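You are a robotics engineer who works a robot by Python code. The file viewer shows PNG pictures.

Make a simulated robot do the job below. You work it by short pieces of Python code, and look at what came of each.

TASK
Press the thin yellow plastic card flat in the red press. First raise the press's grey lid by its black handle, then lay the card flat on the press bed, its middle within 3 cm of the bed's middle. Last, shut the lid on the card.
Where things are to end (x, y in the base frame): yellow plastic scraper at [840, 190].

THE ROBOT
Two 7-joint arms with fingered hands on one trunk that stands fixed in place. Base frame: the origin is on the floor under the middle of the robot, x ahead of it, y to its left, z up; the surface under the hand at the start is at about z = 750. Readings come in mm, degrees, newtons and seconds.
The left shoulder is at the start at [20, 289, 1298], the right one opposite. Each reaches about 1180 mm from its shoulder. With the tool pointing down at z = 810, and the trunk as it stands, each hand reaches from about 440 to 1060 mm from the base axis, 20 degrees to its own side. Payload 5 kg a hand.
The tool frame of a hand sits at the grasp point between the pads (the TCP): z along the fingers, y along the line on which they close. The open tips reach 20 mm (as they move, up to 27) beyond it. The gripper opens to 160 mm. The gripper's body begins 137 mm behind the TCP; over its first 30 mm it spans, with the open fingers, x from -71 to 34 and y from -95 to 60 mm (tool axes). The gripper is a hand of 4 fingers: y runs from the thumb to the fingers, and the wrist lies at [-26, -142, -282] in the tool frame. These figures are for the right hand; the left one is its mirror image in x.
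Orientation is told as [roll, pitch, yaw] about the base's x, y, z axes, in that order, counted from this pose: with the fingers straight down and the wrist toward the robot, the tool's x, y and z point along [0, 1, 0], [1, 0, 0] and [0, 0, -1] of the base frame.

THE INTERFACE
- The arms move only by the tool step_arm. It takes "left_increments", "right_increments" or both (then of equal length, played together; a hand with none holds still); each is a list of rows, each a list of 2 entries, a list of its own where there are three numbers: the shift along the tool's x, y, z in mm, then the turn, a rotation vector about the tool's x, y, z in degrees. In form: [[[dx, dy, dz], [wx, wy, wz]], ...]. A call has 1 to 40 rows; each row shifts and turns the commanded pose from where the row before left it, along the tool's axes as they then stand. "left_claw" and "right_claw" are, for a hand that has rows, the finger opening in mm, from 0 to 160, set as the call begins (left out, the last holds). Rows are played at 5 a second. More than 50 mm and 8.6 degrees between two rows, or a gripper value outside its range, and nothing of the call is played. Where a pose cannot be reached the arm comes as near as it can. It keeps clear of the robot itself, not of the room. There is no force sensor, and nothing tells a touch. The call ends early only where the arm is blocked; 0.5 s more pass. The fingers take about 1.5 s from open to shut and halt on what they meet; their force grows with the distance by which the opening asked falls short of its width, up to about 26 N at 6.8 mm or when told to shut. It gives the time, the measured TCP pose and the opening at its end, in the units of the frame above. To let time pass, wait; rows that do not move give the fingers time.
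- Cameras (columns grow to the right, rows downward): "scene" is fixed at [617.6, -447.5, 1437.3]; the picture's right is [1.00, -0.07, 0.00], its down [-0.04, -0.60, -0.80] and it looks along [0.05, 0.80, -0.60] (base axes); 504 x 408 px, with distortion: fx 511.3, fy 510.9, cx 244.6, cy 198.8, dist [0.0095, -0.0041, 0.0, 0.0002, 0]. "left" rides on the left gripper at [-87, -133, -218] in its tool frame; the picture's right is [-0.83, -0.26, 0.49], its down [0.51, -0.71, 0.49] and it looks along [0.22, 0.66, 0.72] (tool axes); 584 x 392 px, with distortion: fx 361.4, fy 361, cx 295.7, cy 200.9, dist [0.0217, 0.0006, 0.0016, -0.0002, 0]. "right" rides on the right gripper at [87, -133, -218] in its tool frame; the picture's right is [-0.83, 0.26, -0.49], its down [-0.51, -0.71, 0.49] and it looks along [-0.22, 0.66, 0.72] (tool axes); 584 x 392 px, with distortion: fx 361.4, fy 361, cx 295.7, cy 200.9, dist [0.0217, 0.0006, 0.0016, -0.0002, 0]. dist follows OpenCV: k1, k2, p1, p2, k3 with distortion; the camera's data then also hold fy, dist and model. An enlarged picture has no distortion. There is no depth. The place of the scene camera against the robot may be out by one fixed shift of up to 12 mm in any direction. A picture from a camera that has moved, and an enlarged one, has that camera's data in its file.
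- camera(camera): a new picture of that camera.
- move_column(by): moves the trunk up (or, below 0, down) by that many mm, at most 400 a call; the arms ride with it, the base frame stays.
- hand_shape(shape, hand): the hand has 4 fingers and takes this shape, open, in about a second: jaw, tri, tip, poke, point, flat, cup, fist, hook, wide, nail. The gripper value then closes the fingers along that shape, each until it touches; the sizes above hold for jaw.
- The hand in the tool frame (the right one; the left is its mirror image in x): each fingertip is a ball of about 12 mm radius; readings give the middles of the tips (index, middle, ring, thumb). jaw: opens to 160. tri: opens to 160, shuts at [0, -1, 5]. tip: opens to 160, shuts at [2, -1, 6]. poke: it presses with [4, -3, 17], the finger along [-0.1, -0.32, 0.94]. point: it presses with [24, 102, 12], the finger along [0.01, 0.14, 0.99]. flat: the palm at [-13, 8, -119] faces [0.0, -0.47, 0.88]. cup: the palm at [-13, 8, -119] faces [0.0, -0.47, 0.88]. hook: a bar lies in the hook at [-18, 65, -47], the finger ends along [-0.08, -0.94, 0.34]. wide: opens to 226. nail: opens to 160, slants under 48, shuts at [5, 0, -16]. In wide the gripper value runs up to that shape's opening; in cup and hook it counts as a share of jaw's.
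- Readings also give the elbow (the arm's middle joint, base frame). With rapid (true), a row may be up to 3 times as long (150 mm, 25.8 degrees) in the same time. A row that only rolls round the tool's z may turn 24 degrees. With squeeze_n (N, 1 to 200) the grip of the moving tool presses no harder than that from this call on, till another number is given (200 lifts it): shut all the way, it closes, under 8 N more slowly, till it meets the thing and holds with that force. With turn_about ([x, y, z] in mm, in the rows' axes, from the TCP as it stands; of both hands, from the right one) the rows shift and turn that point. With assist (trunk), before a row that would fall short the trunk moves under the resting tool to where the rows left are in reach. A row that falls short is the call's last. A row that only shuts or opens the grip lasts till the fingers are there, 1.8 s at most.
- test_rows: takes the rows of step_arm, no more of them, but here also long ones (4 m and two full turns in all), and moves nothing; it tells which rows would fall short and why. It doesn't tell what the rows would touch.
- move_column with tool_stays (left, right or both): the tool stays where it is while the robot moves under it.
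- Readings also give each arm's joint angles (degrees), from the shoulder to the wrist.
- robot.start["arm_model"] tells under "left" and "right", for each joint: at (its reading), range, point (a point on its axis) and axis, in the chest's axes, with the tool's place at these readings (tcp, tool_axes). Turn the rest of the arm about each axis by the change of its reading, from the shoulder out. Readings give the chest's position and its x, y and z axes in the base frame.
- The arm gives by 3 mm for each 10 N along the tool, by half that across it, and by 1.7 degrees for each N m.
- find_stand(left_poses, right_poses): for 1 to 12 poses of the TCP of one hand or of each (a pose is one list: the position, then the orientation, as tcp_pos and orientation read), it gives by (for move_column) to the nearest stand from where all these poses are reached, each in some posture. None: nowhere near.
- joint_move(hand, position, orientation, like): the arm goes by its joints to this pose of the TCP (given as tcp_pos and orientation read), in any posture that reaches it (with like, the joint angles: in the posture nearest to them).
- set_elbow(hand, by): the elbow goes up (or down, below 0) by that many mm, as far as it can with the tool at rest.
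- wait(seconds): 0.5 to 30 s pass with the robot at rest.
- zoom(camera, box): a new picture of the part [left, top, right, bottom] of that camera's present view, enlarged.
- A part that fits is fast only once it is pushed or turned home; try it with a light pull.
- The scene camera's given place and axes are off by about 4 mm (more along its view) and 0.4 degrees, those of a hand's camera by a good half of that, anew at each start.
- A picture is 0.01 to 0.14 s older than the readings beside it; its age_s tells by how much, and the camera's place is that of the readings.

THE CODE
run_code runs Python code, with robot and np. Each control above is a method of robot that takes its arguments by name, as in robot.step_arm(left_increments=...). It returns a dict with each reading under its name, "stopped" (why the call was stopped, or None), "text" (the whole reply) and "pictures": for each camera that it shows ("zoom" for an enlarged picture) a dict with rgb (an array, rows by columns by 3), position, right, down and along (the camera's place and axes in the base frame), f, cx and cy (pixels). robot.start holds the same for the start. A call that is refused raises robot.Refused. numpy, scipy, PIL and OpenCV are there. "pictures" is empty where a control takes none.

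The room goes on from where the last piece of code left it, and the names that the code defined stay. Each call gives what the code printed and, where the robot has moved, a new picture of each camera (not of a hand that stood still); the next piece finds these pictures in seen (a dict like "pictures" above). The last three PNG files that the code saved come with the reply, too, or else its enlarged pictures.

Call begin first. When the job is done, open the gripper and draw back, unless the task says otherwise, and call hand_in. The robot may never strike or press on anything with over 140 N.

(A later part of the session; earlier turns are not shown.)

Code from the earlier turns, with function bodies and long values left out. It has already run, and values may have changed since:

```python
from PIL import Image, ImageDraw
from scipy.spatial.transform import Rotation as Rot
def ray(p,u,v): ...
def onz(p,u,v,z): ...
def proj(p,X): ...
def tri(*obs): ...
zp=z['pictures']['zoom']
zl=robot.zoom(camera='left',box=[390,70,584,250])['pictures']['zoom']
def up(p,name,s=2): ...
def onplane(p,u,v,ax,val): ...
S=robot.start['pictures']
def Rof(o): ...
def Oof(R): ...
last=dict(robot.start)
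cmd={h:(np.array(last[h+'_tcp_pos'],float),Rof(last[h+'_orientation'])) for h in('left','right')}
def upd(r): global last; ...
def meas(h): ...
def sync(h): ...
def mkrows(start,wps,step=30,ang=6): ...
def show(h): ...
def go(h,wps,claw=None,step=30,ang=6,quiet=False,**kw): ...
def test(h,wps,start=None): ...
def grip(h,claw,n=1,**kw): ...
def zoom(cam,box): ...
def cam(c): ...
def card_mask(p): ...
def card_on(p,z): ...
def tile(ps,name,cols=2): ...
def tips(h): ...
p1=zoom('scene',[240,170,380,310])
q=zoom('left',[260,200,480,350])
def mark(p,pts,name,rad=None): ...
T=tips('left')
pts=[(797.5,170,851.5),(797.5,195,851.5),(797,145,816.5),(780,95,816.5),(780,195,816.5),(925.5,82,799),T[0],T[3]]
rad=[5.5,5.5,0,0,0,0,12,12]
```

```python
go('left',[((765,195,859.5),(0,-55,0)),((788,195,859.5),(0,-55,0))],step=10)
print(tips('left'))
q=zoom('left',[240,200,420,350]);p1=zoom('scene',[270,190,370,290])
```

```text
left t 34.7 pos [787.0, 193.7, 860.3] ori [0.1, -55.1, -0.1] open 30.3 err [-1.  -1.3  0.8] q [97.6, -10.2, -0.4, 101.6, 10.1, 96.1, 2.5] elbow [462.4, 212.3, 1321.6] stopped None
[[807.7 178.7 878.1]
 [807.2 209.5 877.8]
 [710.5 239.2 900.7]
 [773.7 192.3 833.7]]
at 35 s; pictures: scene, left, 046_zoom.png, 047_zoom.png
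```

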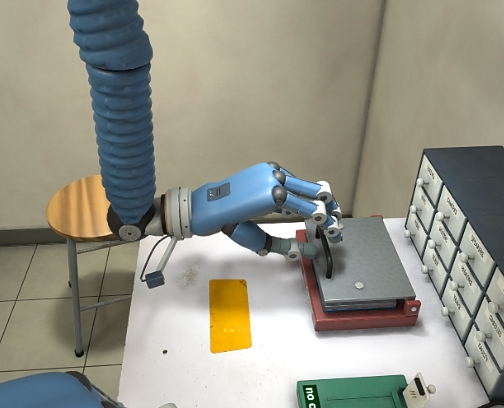

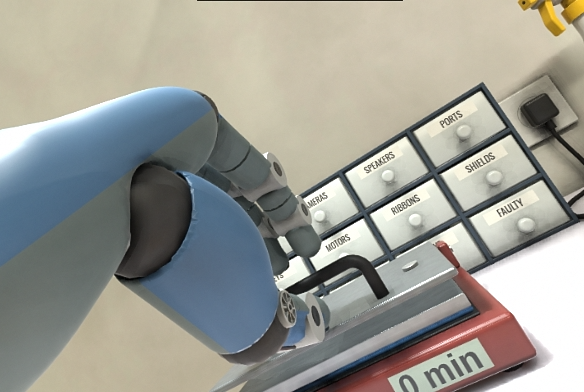

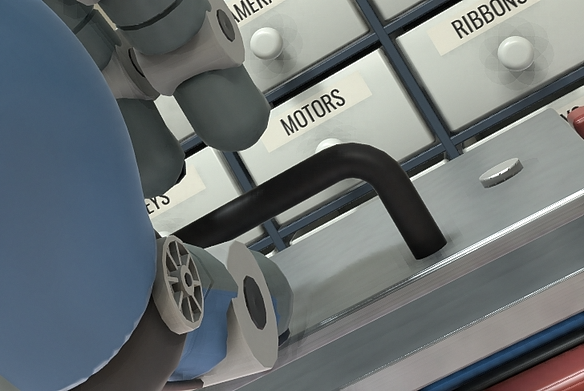

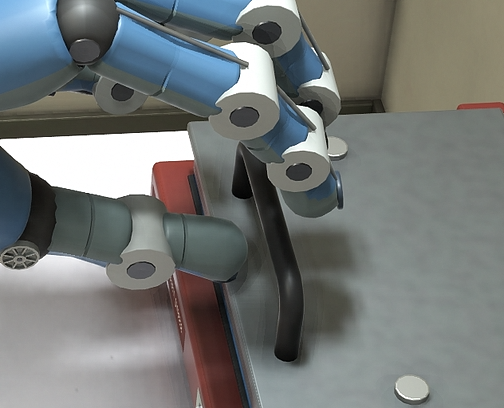

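```python
go('left',[((811,195,860.5),(0,-55,0))],step=6)
qa=zoom('scene',[280,190,380,290]); qb=zoom('left',[240,200,420,350])
yt=Rof((0,-55,0))[:,1]
P=np.array([811,195,860.5])
go('left',[(P-4.5*yt,(0,-55,0))],claw=21,step=3)
go('left',[(P-9*yt,(0,-55,0))],claw=12,step=3)
qc=zoom('scene',[280,190,380,290]); qd=zoom('left',[240,200,420,350])
print(tips('left'))
tile([qa,qb,qc,qd],'t.png')
```

```text
left t 36.0 pos [808.2, 193.8, 861.3] ori [0.2, -54.8, -0.2] open 29.6 err [-2.8 -1.2  0.8] q [97.6, -10.0, -0.6, 98.7, 9.8, 93.2, 2.1] elbow [460.1, 212.8, 1324.2] stopped None
left t 37.1 pos [805.1, 192.9, 851.3] ori [0.2, -54.9, -0.1] open 18.7 err [-3.3 -2.1 -5.5] q [96.7, -10.0, -0.7, 98.3, 9.8, 93.6, 2.1] elbow [462.8, 213.7, 1312.2] stopped None
left t 38.2 pos [801.9, 193.3, 849.6] ori [0.2, -54.9, -0.1] open 11.4 err [-3.9 -1.7 -3.5] q [96.3, -10.0, -0.7, 98.2, 9.9, 93.9, 2.1] elbow [460.3, 211.6, 1314.8] stopped None
[[811.7 179.8 856.5]
 [811.5 209.2 857.7]
 [716.  238.1 897.9]
 [796.3 192.9 834.5]]
at 38 s; pictures: scene, left, t.png
```

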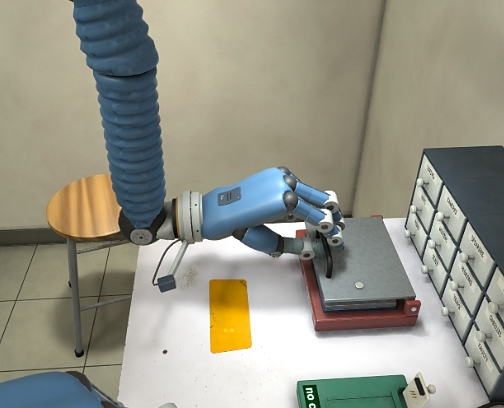

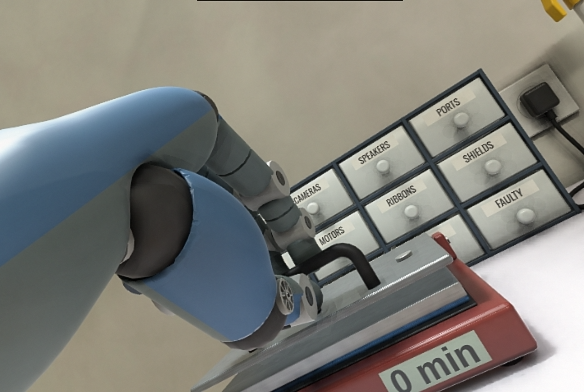

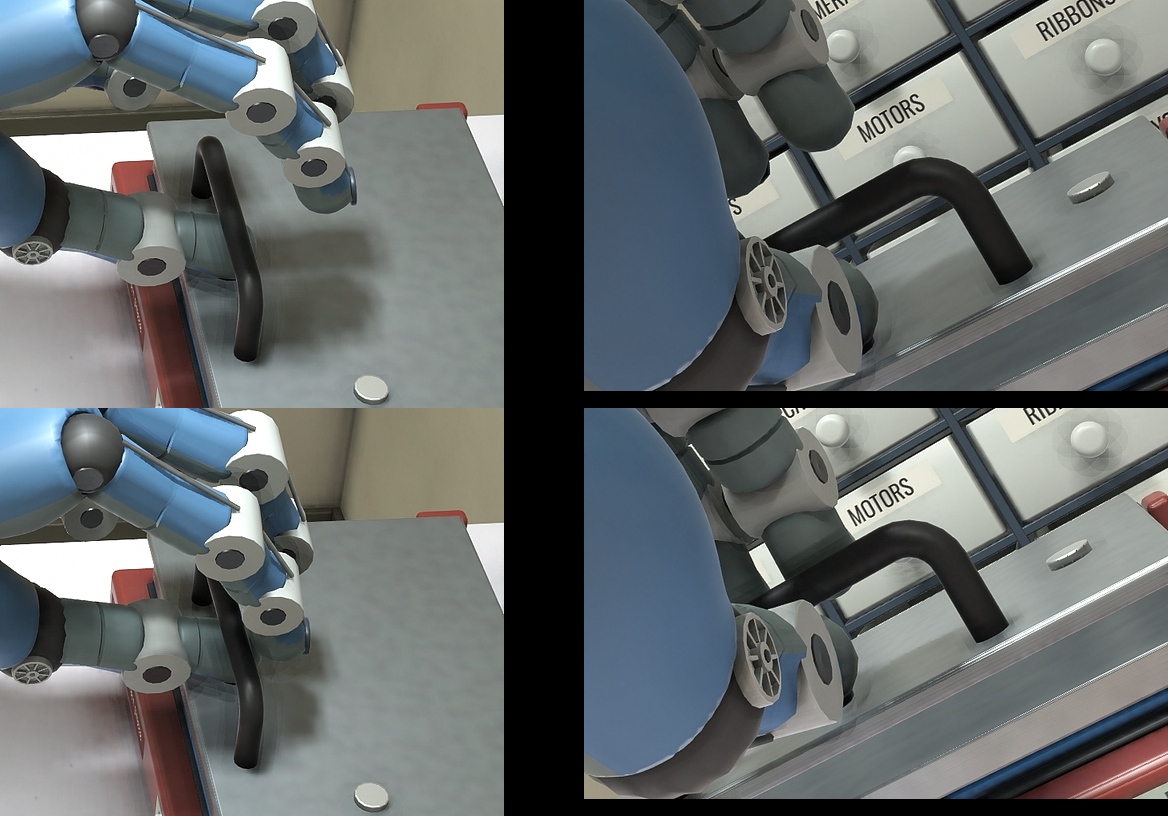

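```python
def fk(h,q=None):
    m=robot.start['arm_model'][h]; q=last[h+'_joint angles'] if q is None else q
    p=np.array(m['tcp'],float); R=np.array(m['tool_axes'],float).T
    for i in range(6,-1,-1):
        a=np.array(m['axis'][i]);a=a/np.linalg.norm(a); c=np.array(m['point'][i])
        D=Rot.from_rotvec(a*np.radians(q[i]-m['at'][i])).as_matrix()
        p=c+D@(p-c);R=D@R
    C=np.array(last['chest axes']).T
    return np.array(last['chest position'])+C@p, Oof(C@R)
print(fk('left'),cmd['left'][0],last['chest position'],last['chest axes'])
r=upd(robot.wait(seconds=1)); print(r['text'])
print(fk('left'))
q=zoom('left',[240,200,420,350]);p1=zoom('scene',[280,190,380,290])
T=tips('left')
pts=[(797.5,170,851.5),(797.5,195,851.5),(797,145,816.5),(780,95,816.5),(780,195,816.5),(925.5,82,799),T[0],T[3]]
mark(q,pts,'a.png',rad);mark(p1,pts,'b.png',rad)
```

```text
(array([797.8, 191.1, 856.2]), array([  0.4, -55.2,  -0.4])) [805.8 195.  853.1] [10.3, -1.5, 1298.6] [[1.0, 0.0001, -0.0076], [-0.0001, 1.0, 0.0013], [0.0076, -0.0013, 1.0]]
time: 39.3
left_tcp_pos: [805.3, 193.1, 854.5]
left_orientation: [0.1, -55.0, -0.2]
left_opening: 11.0
left_shape: tri
left_fingertips: [[-15.9, 18.4, 6.6], [15.4, 17.7, 6.7], [45.2, -10.1, -86.9], [0.0, -22.2, 4.9]]
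left_joint angles: [96.7, -9.9, -0.7, 98.3, 9.8, 93.8, 2.2]
left_elbow: [461.8, 212.5, 1314.2]
right_tcp_pos: [478.1, -272.0, 981.6]
right_orientation: [0.2, 0.1, 35.1]
right_opening: 159.5
right_shape: jaw
right_fingertips: [[11.4, 91.8, 4.9], [-17.8, 92.2, 6.3], [-48.4, 92.5, -0.2], [0.4, -92.8, 3.2]]
right_joint angles: [153.4, 33.1, -0.3, 140.1, -6.5, 13.2, -50.9]
right_elbow: [218.2, -534.5, 1620.2]
trunk travel left (down, up): [-300.0, 390.0]
chest position: [10.2, -1.5, 1298.1]
chest axes: [[1.0, 0.0, -0.0071], [0.0, 1.0, 0.0016], [0.0071, -0.0016, 1.0]]
(array([800.3, 192. , 860.5]), array([  0.3, -55.4,  -0.3]))
at 39 s; pictures: scene, left, a.png, b.png
```

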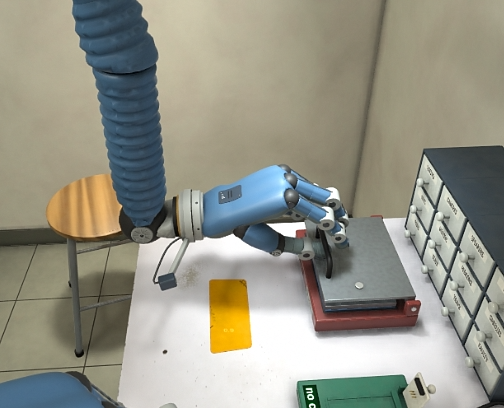

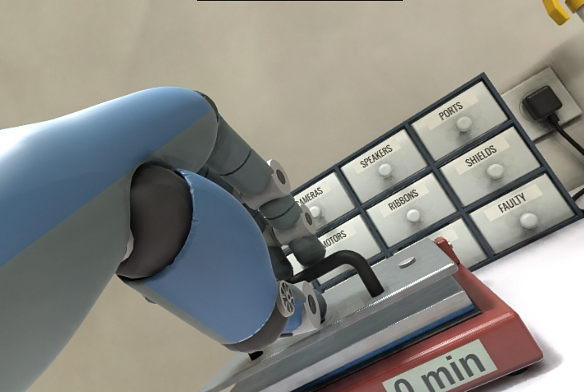

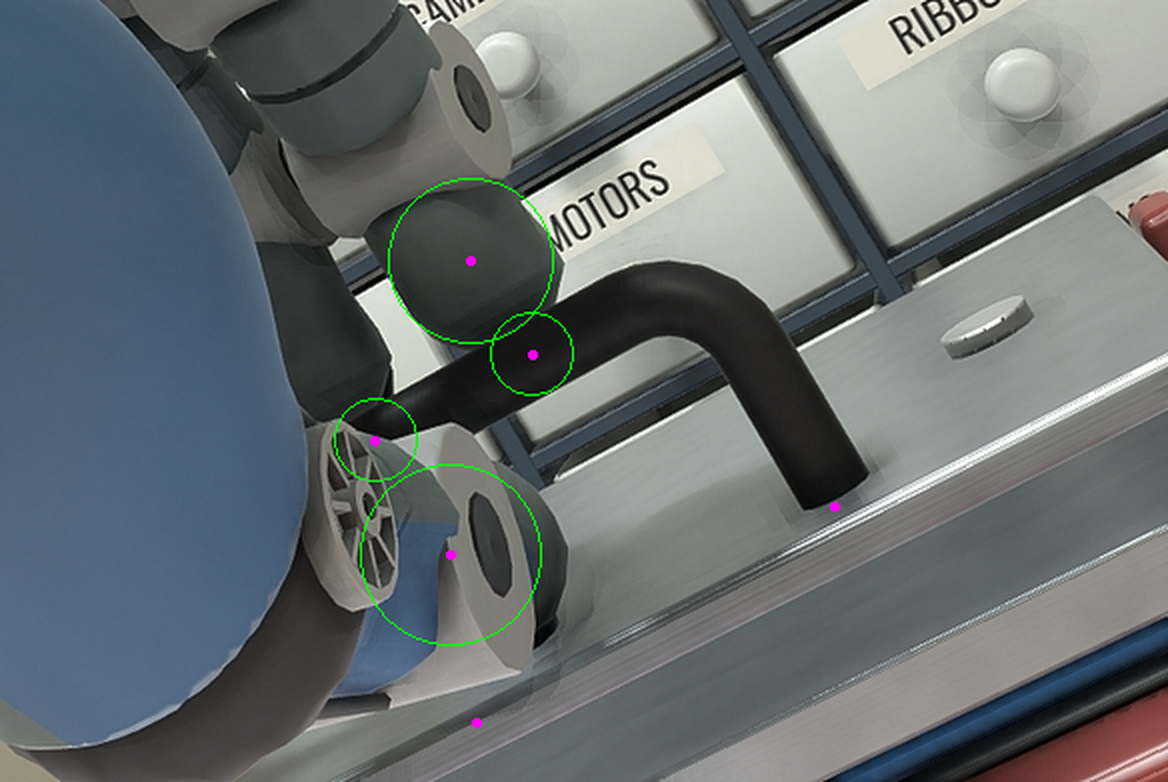

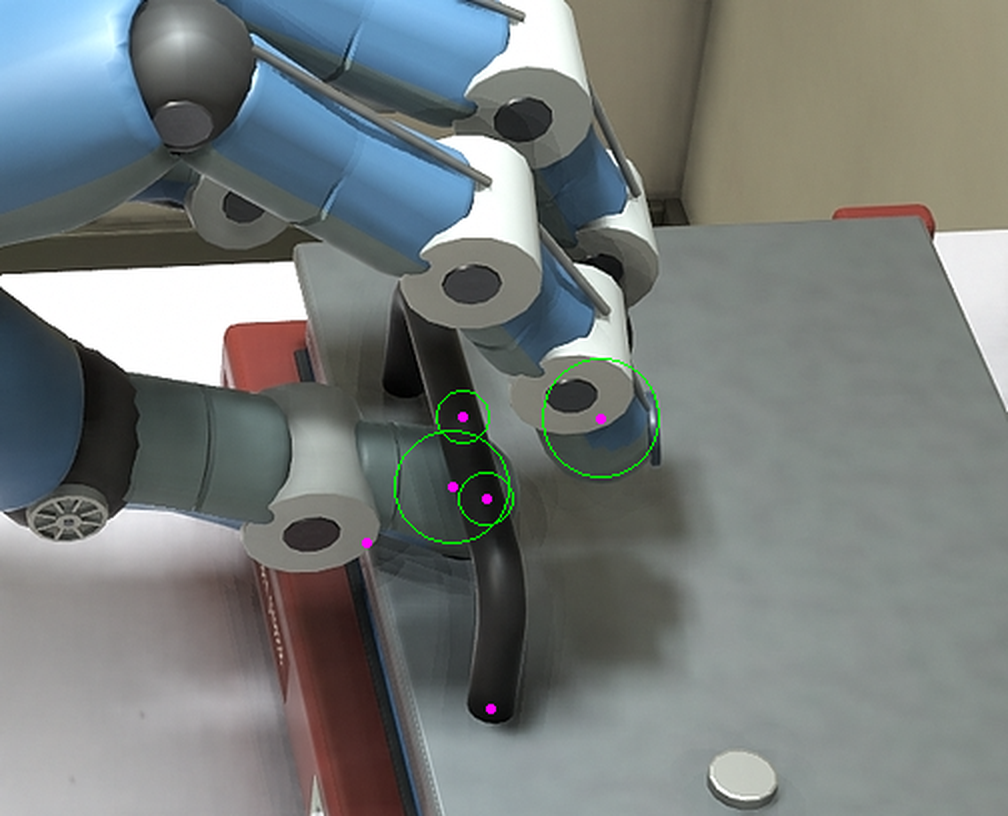

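```python
def settle(h,t=1.0):
    upd(robot.wait(seconds=t)); show(h); print(' tips',last[h+'_fingertips'])
go('left',[(cmd['left'][0]-4*yt,(0,-55,0))],claw=0,step=2,squeeze_n=18)
settle('left')
H=np.array([925.5,195,799.]); B0=np.array([797.5,195,851.5])
def Ry(a): return Rot.from_euler('y',a,degrees=True).as_matrix()
def bar(th): return H+Ry(th)@(B0-H)
def lidpose(th,phi,bt=(0,-1.0,-5.0)):
    R=Rof((0,-phi,0)); return (bar(th)-R@np.array(bt),R)
print(lidpose(0,55)[0],lidpose(1,54)[0],cmd['left'][0])
qa=zoom('scene',[280,190,380,290]); qb=zoom('left',[240,200,420,350])
go('left',[lidpose(t,55-t) for t in (3,6,9,12,15)],step=8)
settle('left')
qc=zoom('scene',[280,170,430,340]); qd=zoom('left',[240,200,420,350])
tile([qa,qb,qc,qd],'t.png')
```

```text
left t 40.4 pos [801.6, 193.7, 847.9] ori [0.1, -55.0, -0.2] open 4.7 err [-1.9 -1.3 -2. ] q [96.1, -9.9, -0.8, 98.1, 9.8, 94.1, 2.1] elbow [462.1, 213.6, 1312.0] stopped None
left t 41.4 pos [801.7, 193.6, 848.4] ori [0.1, -54.9, 0.0] open 1.7 err [-1.8 -1.4 -1.5] q [96.1, -9.9, -0.8, 98.1, 9.8, 94.2, 2.2] elbow [462.1, 213.6, 1312.0] stopped None
 tips [[-15.0, 7.0, 5.1], [15.1, 6.8, 5.2], [44.6, -6.9, -102.7], [0.5, -15.7, 4.1]]
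[802.2 195.  849.5] [803.1 195.  851.6] [803.5 195.  849.9]
left t 42.9 pos [818.5, 194.7, 877.6] ori [0.2, -40.0, -0.3] open 2.9 err [-0.9 -0.3 -2.1] q [109.7, -9.2, 1.0, 104.4, 8.6, 72.2, 1.3] elbow [447.4, 216.3, 1417.0] stopped None
left t 43.9 pos [818.5, 194.7, 877.7] ori [0.3, -40.1, -0.2] open 2.9 err [-0.9 -0.3 -2. ] q [109.7, -9.2, 1.0, 104.4, 8.7, 72.4, 1.3] elbow [447.4, 216.3, 1417.0] stopped None
 tips [[-15.0, 7.0, 5.1], [16.4, 7.1, 4.5], [45.9, -6.9, -103.4], [0.0, -17.3, 3.9]]
at 44 s; pictures: scene, left, t.png
```

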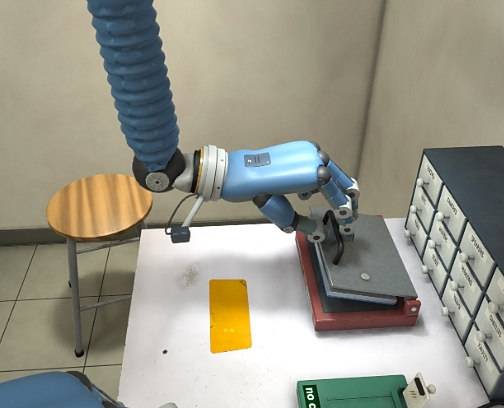

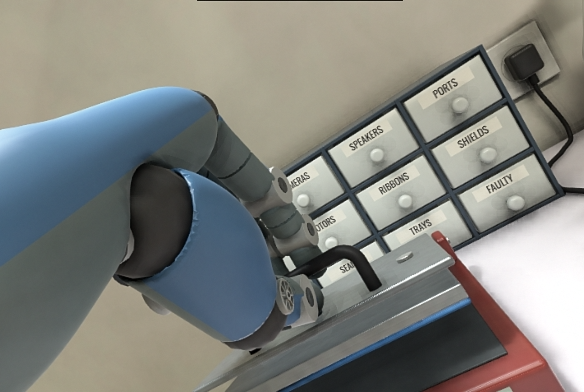

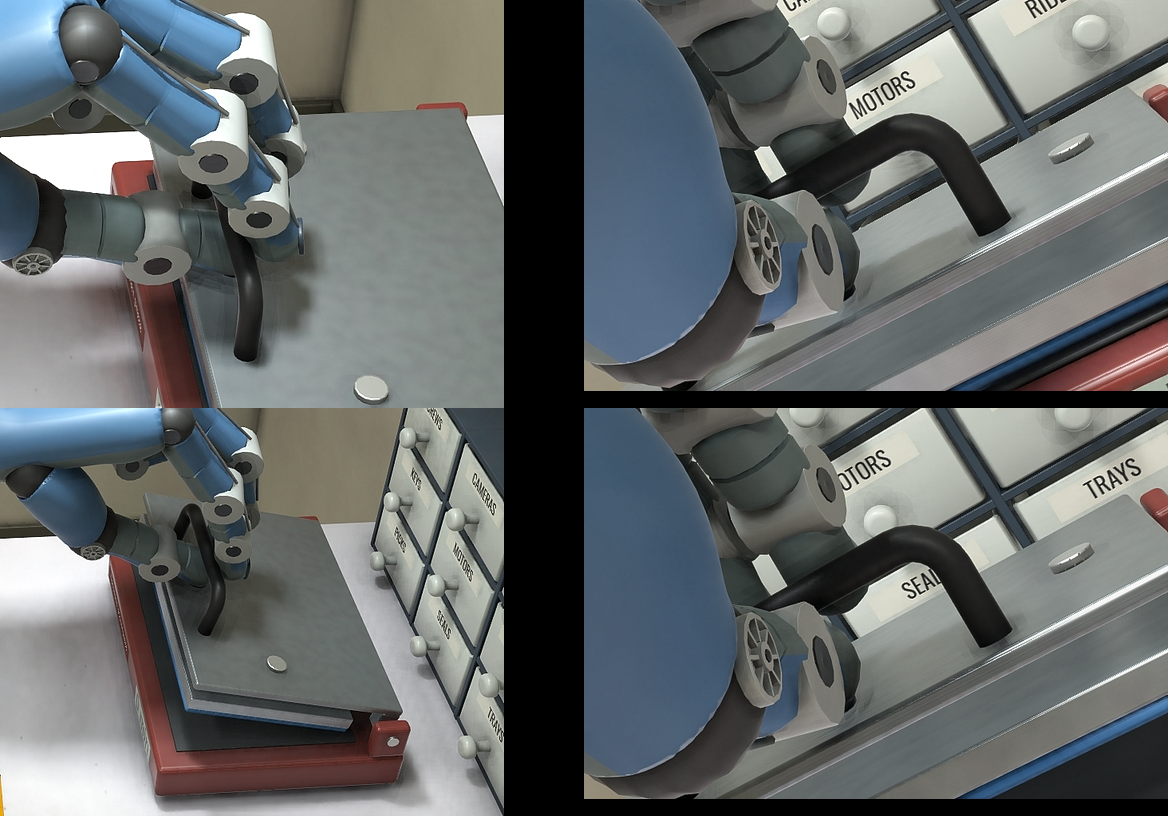

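```python
go('left',[lidpose(t,55-t) for t in np.arange(18,41,3.6667)],step=10)
settle('left',0.6)
qa=zoom('scene',[290,140,440,330]); qb=zoom('left',[240,200,420,350])
grip('left',12,n=3); settle('left',1)
qc=zoom('scene',[290,140,440,330]); qd=zoom('left',[240,200,420,350])
tile([qa,qb,qc,qd],'t.png')
```

```text
left t 45.9 pos [861.6, 192.9, 916.8] ori [0.1, -14.7, -0.2] open 2.9 err [-1.9 -2.1 -0.1] q [122.0, -7.2, 1.3, 93.3, 8.9, 23.6, -2.1] elbow [414.4, 232.2, 1504.5] stopped None
left t 46.5 pos [861.7, 192.9, 916.8] ori [0.0, -15.0, -0.2] open 2.9 err [-1.8 -2.1 -0.1] q [122.0, -7.2, 1.3, 93.4, 8.9, 24.2, -2.0] elbow [413.3, 232.0, 1505.5] stopped None
 tips [[-15.0, 7.0, 5.1], [16.4, 7.1, 4.5], [45.9, -6.9, -103.4], [0.0, -17.3, 3.9]]
left t 48.2 pos [860.9, 192.7, 916.8] ori [0.0, -15.2, -0.3] open 12.0 err [-2.6 -2.3 -0.1] q [121.8, -7.2, 1.4, 93.3, 8.8, 24.3, -2.0] elbow [416.1, 234.0, 1503.4] stopped None
 tips [[-13.7, 10.6, 5.3], [16.6, 11.3, 5.5], [45.9, -6.9, -103.4], [0.0, -20.9, 4.0]]
left t 49.4 pos [861.3, 192.7, 917.2] ori [0.0, -15.2, -0.3] open 11.5 err [-2.2 -2.3  0.3] q [121.9, -7.2, 1.3, 93.3, 8.8, 24.2, -2.0] elbow [416.1, 234.0, 1503.4] stopped None
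 tips [[-13.7, 10.6, 5.3], [16.6, 11.3, 5.5], [45.9, -6.9, -103.4], [0.3, -19.5, 4.7]]
at 49 s; pictures: scene, left, t.png
```

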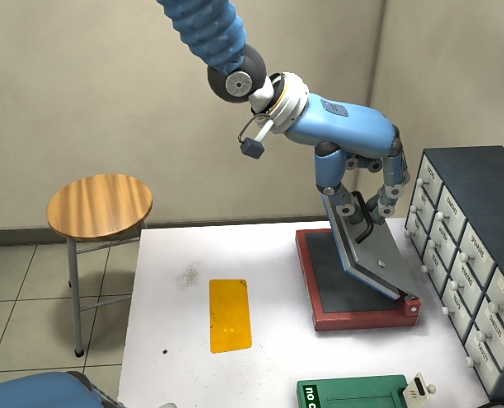

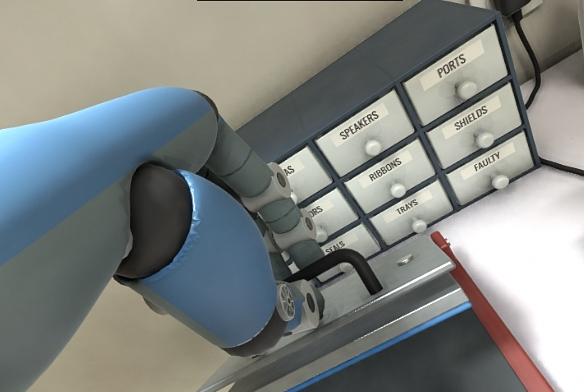

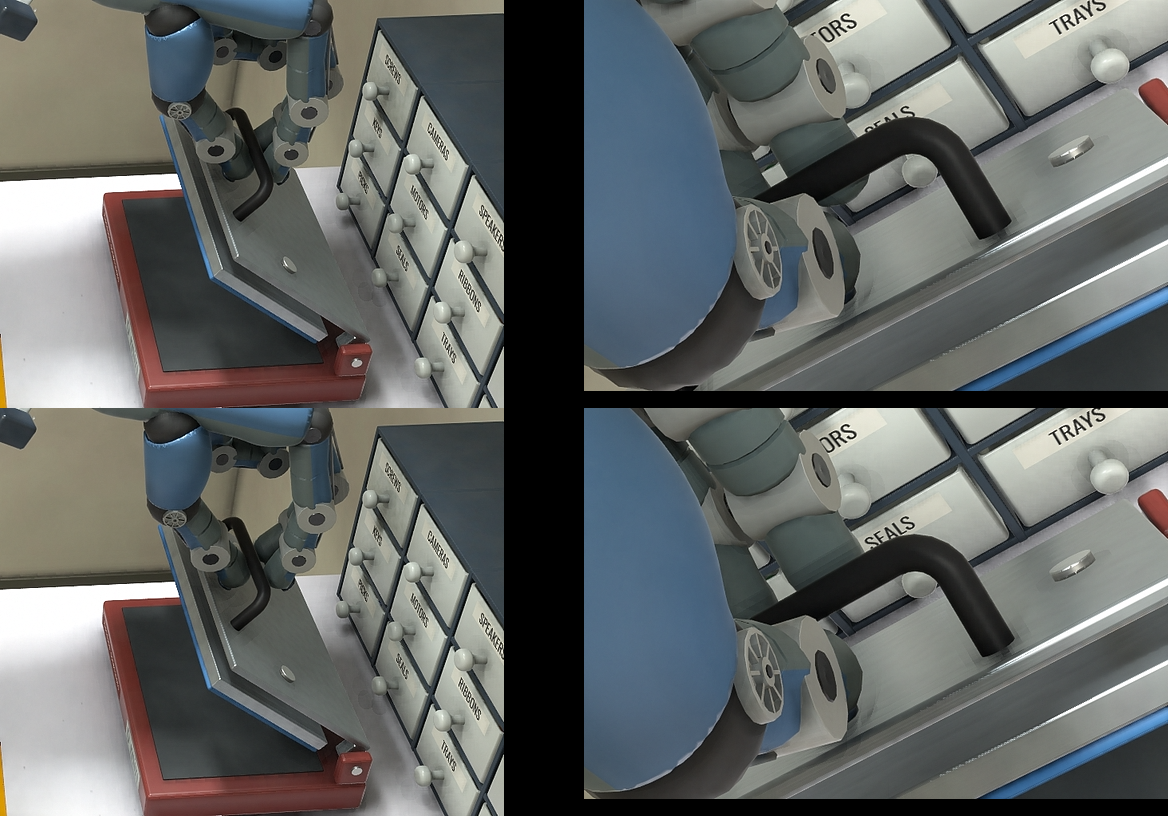

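```python
grip('left',0,n=3)
wp=[lidpose(t,15-(t-40)*0.72) for t in np.arange(43,70.1,3)]
test('left',wp)
go('left',wp,step=10)
settle('left',0.8)
qa=zoom('scene',[290,130,450,335]); qb=zoom('left',[240,200,420,350])
print('wall?',onz(S['right'],286,116,938),onz(S['right'],258,172,750))
tile([qa,qb],'t.png')
```

```text
left t 51.1 pos [861.5, 193.9, 917.9] ori [0.0, -15.1, -0.3] open 3.1 err [-2.  -1.1  1. ] q [121.9, -7.2, 1.4, 93.3, 8.8, 24.1, -2.0] elbow [416.1, 234.0, 1503.4] stopped None
 tips [[-14.1, 5.9, 3.6], [14.7, 5.4, 3.7], [45.0, -8.9, -101.3], [1.2, -21.8, 5.1]]
every row is in reach
left fingertips at the last pose, as now bent (base frame): [[935.0, 179.0, 928.0], [935.0, 208.0, 928.0], [932.0, 238.0, 1035.0], [907.0, 194.0, 931.0]]
left t 53.7 pos [931.4, 192.4, 934.8] ori [0.2, 6.3, -0.2] open 2.8 err [-0.1 -2.6  2.6] q [111.6, -8.7, -6.4, 54.6, 10.8, -26.4, -0.3] elbow [443.9, 227.1, 1429.5] stopped None
left t 54.5 pos [931.6, 192.5, 934.8] ori [0.3, 6.1, -0.1] open 2.8 err [ 0.1 -2.5  2.6] q [111.7, -8.7, -6.4, 54.7, 10.8, -26.1, -0.3] elbow [444.7, 225.4, 1429.5] stopped None
 tips [[-14.4, 7.8, 4.6], [15.5, 7.0, 4.8], [46.0, -6.7, -104.8], [0.0, -19.5, 5.0]]
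wall? [1156.7  -55.3  938. ] [1176.2  -78.5  750. ]
at 55 s; pictures: scene, left, t.png
```

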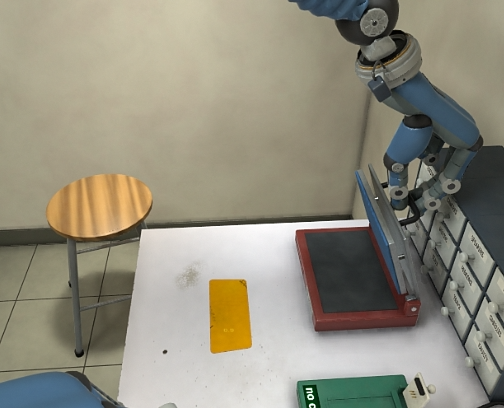

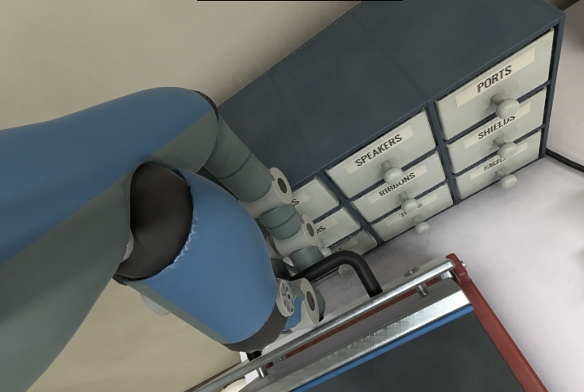

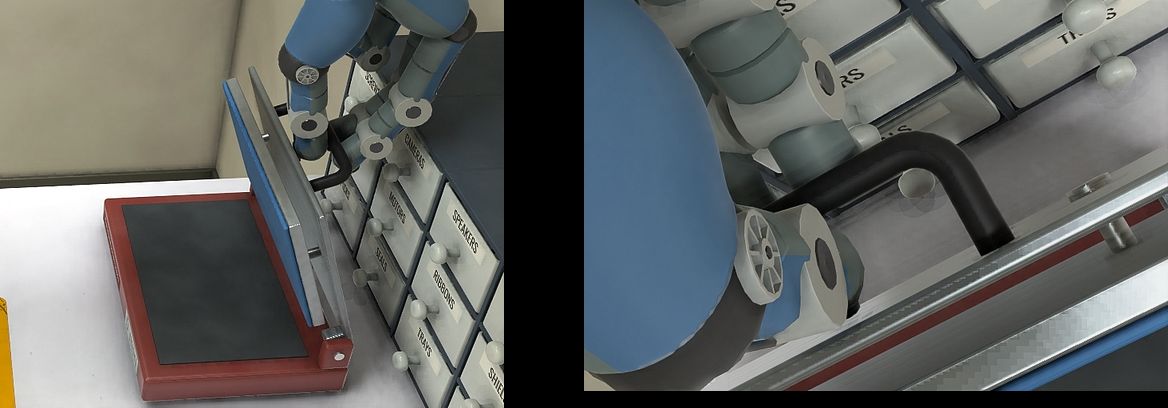

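```python
qa=zoom('scene',[340,150,460,260]); qb=zoom('left',[240,200,420,350])
grip('left',14,n=3); settle('left',1.5)
qc=zoom('scene',[340,150,460,260]); qd=zoom('left',[240,200,420,350])
tile([qa,qb,qc,qd],'t.png')
s1=zoom('scene',[290,155,440,335]); up(s1,'a.png')
r1=cam('right'); up(r1,'b.png')
```

```text
left t 56.4 pos [930.7, 191.6, 934.6] ori [0.3, 6.0, 0.0] open 15.1 err [-0.8 -3.4  2.4] q [111.8, -8.8, -6.5, 54.9, 10.8, -25.9, -0.2] elbow [443.5, 223.0, 1428.6] stopped None
 tips [[-13.7, 12.0, 5.5], [15.5, 12.0, 4.1], [46.0, -6.7, -104.8], [0.2, -25.6, 3.7]]
left t 58.0 pos [932.0, 192.4, 937.3] ori [0.3, 6.0, 0.0] open 13.8 err [ 0.5 -2.6  5.1] q [111.8, -8.8, -6.5, 54.8, 10.8, -26.1, -0.2] elbow [443.5, 223.0, 1428.6] stopped None
 tips [[-13.7, 12.0, 5.5], [15.5, 12.0, 4.1], [46.0, -6.7, -104.8], [-0.2, -26.5, 5.1]]
at 58 s; pictures: scene, left, t.png, a.png, b.png
```

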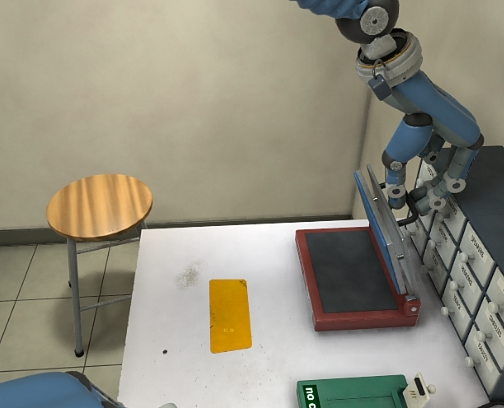

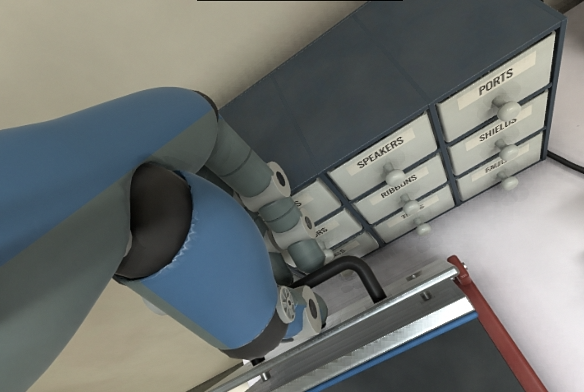

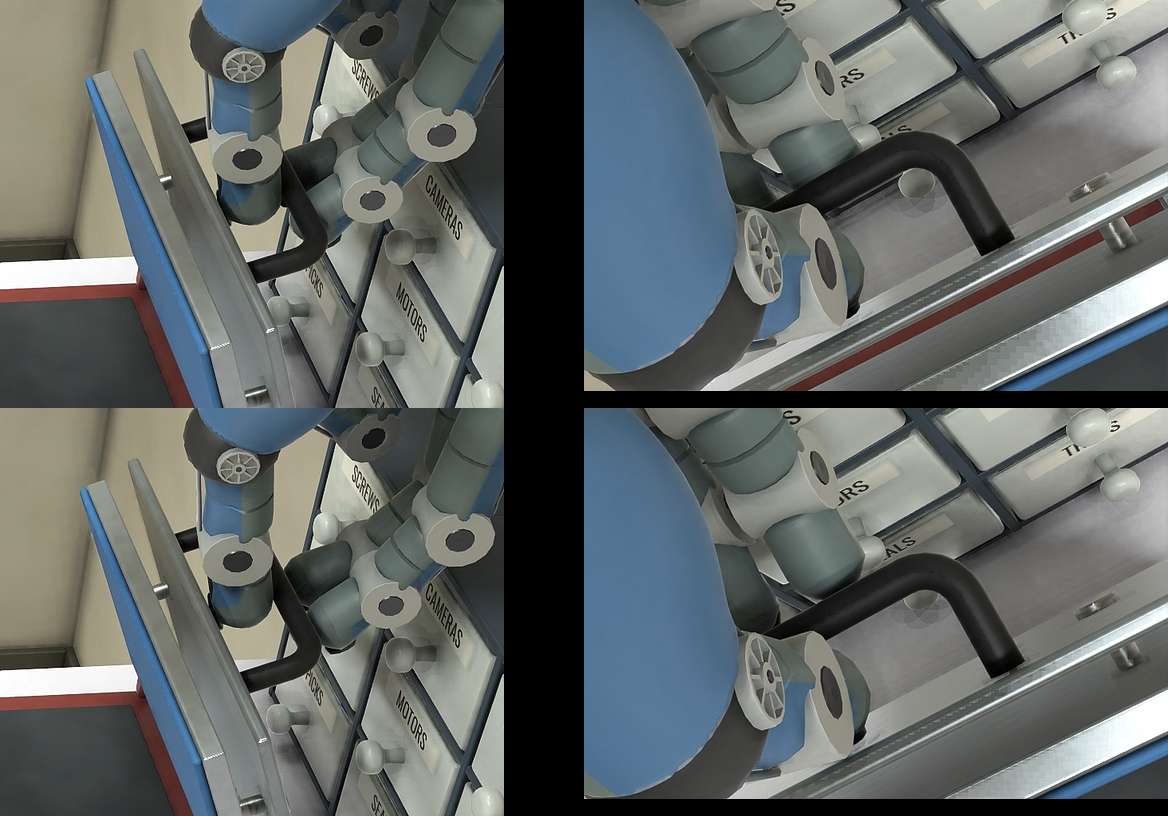

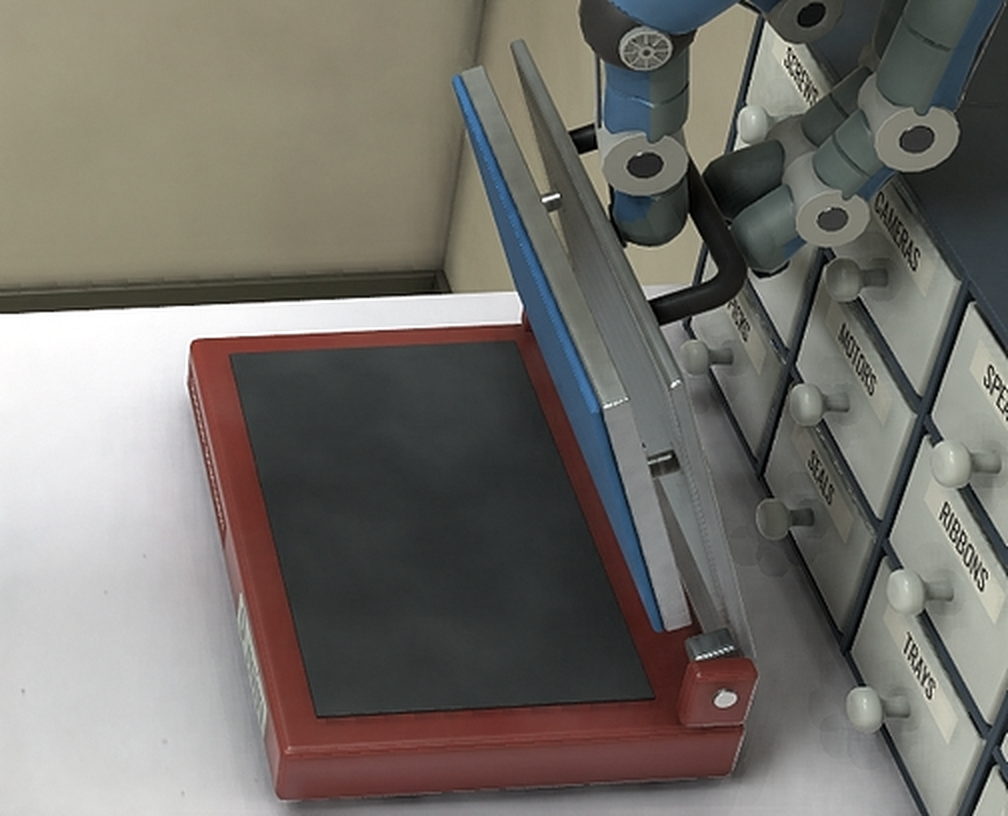

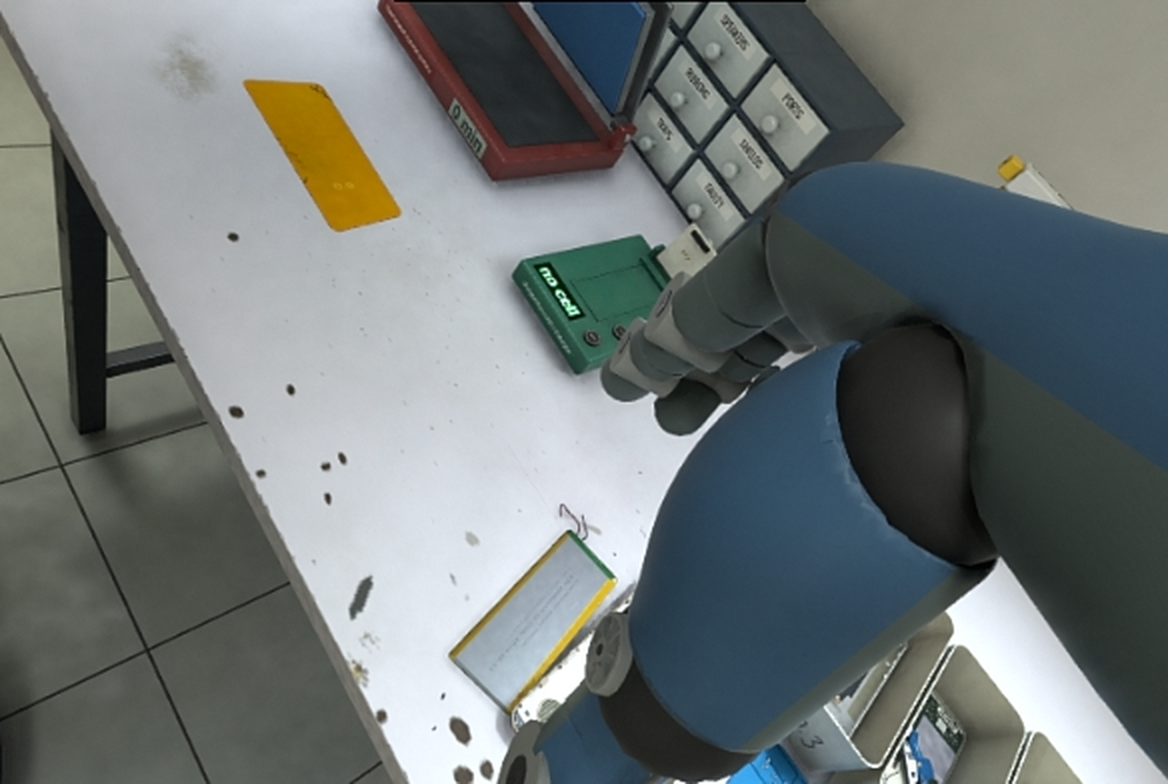

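```python
grip('left',0,n=3); settle('left',0.6)
s1=zoom('scene',[290,155,440,335]); up(s1,'a.png')
r2=zoom('right',[180,0,340,105]); up(r2,'b.png')
for uv in [(231,354),(515,342),(654,699),(316,716)]: print('mat',onz(s1,uv[0]/2,uv[1]/2,785))
l2=cam('left')
```

```text
left t 59.8 pos [932.0, 192.7, 937.3] ori [0.3, 6.0, -0.1] open 3.8 err [ 0.5 -2.3  5.1] q [111.8, -8.7, -6.4, 54.7, 10.8, -26.1, -0.3] elbow [443.5, 223.0, 1428.6] stopped None
 tips [[-15.4, 7.6, 5.4], [15.5, 7.9, 4.9], [45.2, -8.3, -102.6], [-0.1, -21.0, 4.7]]
left t 60.4 pos [932.0, 192.7, 937.3] ori [0.3, 6.0, -0.1] open 3.8 err [ 0.5 -2.3  5.1] q [111.8, -8.7, -6.4, 54.7, 10.8, -26.1, -0.3] elbow [443.5, 223.0, 1428.6] stopped None
 tips [[-15.4, 7.6, 5.4], [15.5, 7.9, 4.9], [45.8, -6.9, -103.8], [-0.1, -21.0, 4.7]]
mat [783.3 293.7 785. ]
mat [906.5 293.4 785. ]
mat [906.  95. 785.]
mat [782.3  95.3 785. ]
at 60 s; pictures: scene, left, a.png, b.png
```

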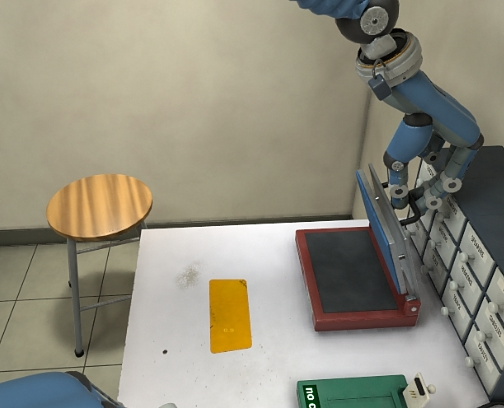

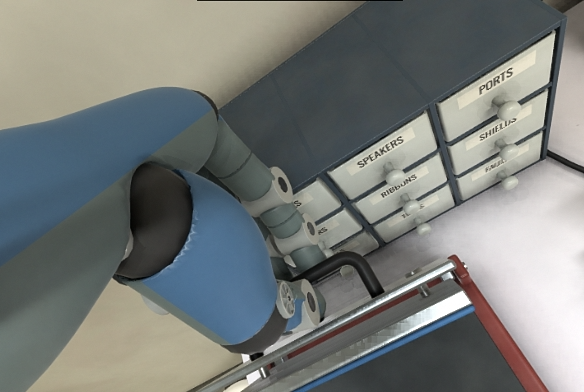

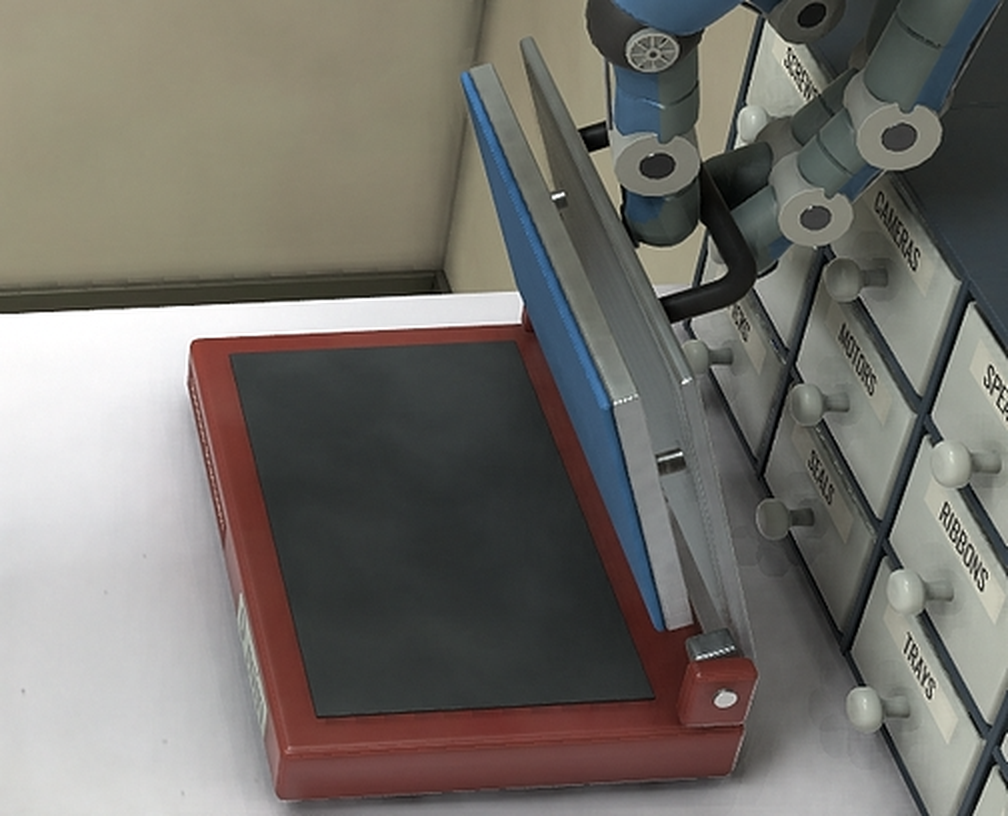

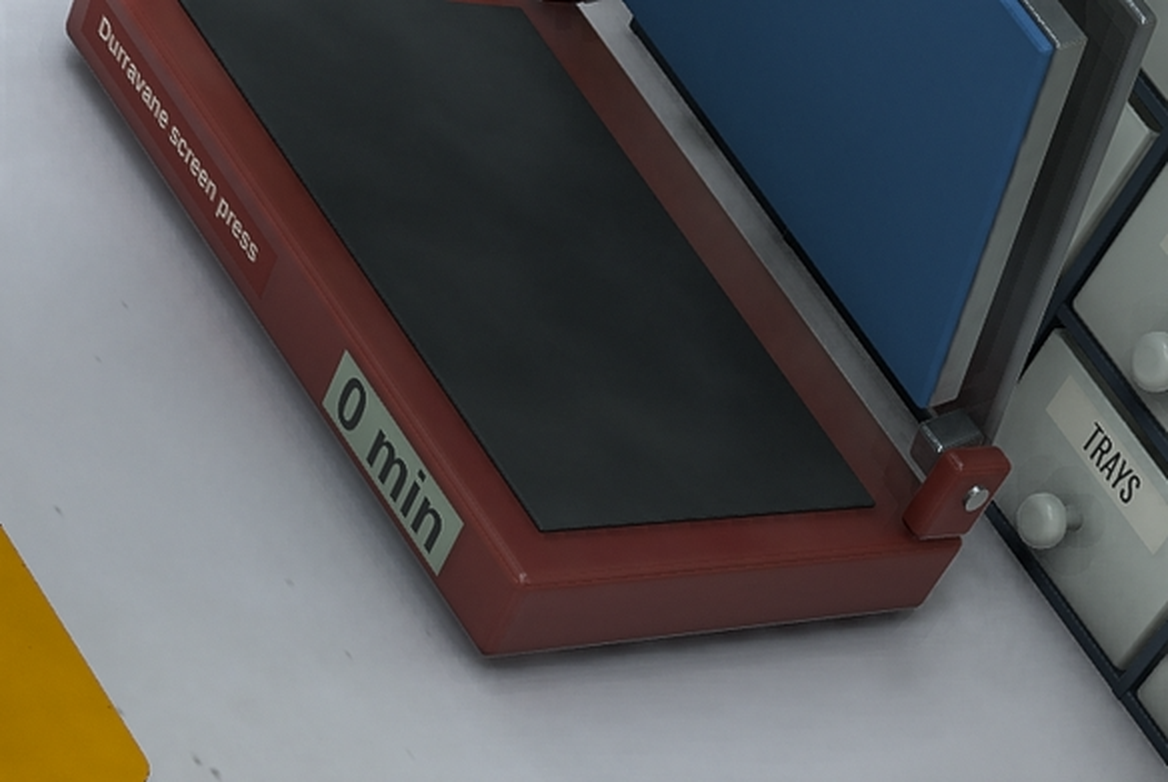

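```python
print('pad top -y',onplane(s1,604/2,408/2,1,101),tri((s1,604/2,408/2),(r2,1043/2,52/2)))
print('pad top +y',onplane(s1,461/2,74/2,1,288))
print('pad bot -y',onplane(s1,658/2,629/2,1,101),tri((s1,658/2,629/2),(r2,922/2,406/2)))
print('mat',tri((s1,316/2,716/2),(r2,540/2,530/2)),tri((s1,654/2,699/2),(r2,874/2,505/2)))
c_=onplane(s1,692/2,379/2,1,95); print('plate corner',c_, np.degrees(np.arctan2(c_[2]-799,925.5-c_[0])-np.arctan2(17.5,145.5)))
upd(robot.hand_shape(shape='point',hand='right')); print(last['right_fingertips'],last['right_opening'])
def ptpose(tip,o,t=(24,102,0)):
    R=Rof(o); return (np.array(tip,float)-R@np.array(t,float),R)
for o in [(0,-45,20),(0,-45,35),(0,-40,30)]:
    w=[ptpose((720,-20,1000),o),ptpose((800,125,905),o),ptpose((858,130,905),o)]
    print(o,w[-1][0],'wrist',w[-1][0]+w[-1][1]@np.array([-26,-142,-282]),'cam',w[-1][0]+w[-1][1]@np.array([87,-133,-218])); test('right',w)
```

```text
pad top -y [865.5 101.  924.1] (array([862.5,  95.5, 930.8]), array([1.2, 1.2]))
pad top +y [862.4 288.  929.7]
pad bot -y [903.6 101.  815.7] (array([900.4,  95.5, 823. ]), array([0.7, 0.7]))
mat (array([781.9,  94.9, 786.9]), array([0.9, 0.9])) (array([904.9,  93.8, 787.9]), array([0.9, 0.9]))
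plate corner [889.7  95.  940.6] 68.9548426567002
[[23.6, 104.3, -1.1], [-17.5, -13.3, -83.0], [-46.4, -17.3, -88.3], [29.6, 52.1, -42.3]] 0.0
(0, -45, 20) [798.4  82.8 832.9] wrist [525.6 -44.2 931.9] cam [535.5  79.6 893. ]
every row is in reach
right fingertips at the last pose, as now bent (base frame): [[857.0, 131.0, 909.0], [738.0, 44.0, 884.0], [741.0, 14.0, 886.0], [793.0, 114.0, 902.0]]
(0, -45, 35) [812.7  69.  832.9] wrist [ 582.  -124.3  931.9] cam [559.5  -2.1 893. ]
every row is in reach
right fingertips at the last pose, as now bent (base frame): [[857.0, 131.0, 909.0], [765.0, 17.0, 884.0], [775.0, -12.0, 886.0], [800.0, 98.0, 902.0]]
(0, -40, 30) [802.3  70.1 839.4] wrist [564.1 -97.4 964.2] cam [549.2  24.5 920.9]
every row is in reach
right fingertips at the last pose, as now bent (base frame): [[857.0, 131.0, 909.0], [754.0, 24.0, 896.0], [762.0, -5.0, 899.0], [797.0, 103.0, 907.0]]
at 62 s; pictures: scene, right
```

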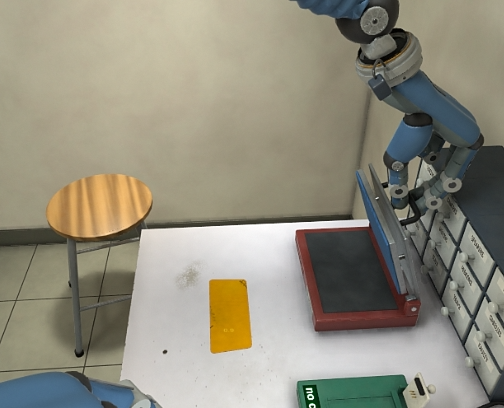

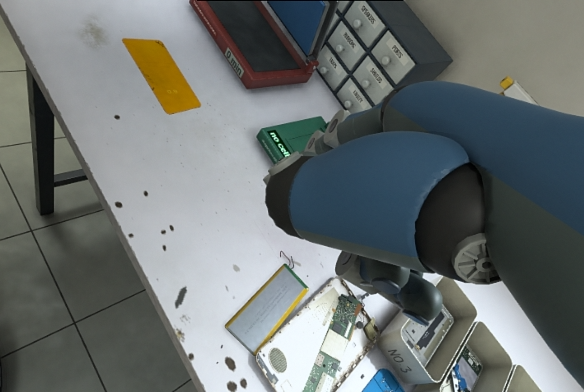

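```python
oR=(0,-45,20)
go('right',[ptpose((720,-20,1010),oR),ptpose((790,115,915),oR)],step=30)
go('right',[ptpose((832,130,903),oR)],step=12)
settle('right',0.8); print(tips('right'))
qa=zoom('scene',[310,150,460,300]); qb=zoom('right',[150,30,400,230])
tile([qa,qb],'t.png')
```

```text
right t 66.0 pos [727.7, 67.1, 844.1] ori [0.1, -45.1, 19.9] open 153.5 err [-2.7 -0.7  1.2] q [87.9, 9.6, 42.2, 102.2, -17.8, 78.1, -44.5] elbow [466.7, -340.3, 1253.0] stopped None
right t 67.4 pos [770.3, 82.0, 833.0] ori [0.1, -45.1, 19.9] open 153.5 err [-2.1 -0.8  2.1] q [86.9, 7.2, 42.5, 94.0, -17.1, 72.6, -42.7] elbow [465.5, -323.2, 1240.8] stopped None
right t 68.2 pos [769.9, 82.3, 832.8] ori [0.1, -45.1, 19.9] open 153.5 err [-2.5 -0.5  1.9] q [86.8, 7.1, 42.5, 94.0, -17.2, 72.6, -42.7] elbow [464.0, -322.8, 1246.1] stopped None
 tips [[23.1, 99.8, 0.5], [-16.2, -11.3, -89.4], [-45.6, -14.4, -98.3], [30.0, 49.1, -41.8]]
[[828.6 128.1 903.2]
 [708.4  42.7 887.9]
 [710.5  12.1 891.9]
 [764.4 112.1 897.1]]
at 68 s; pictures: scene, right, t.png
```

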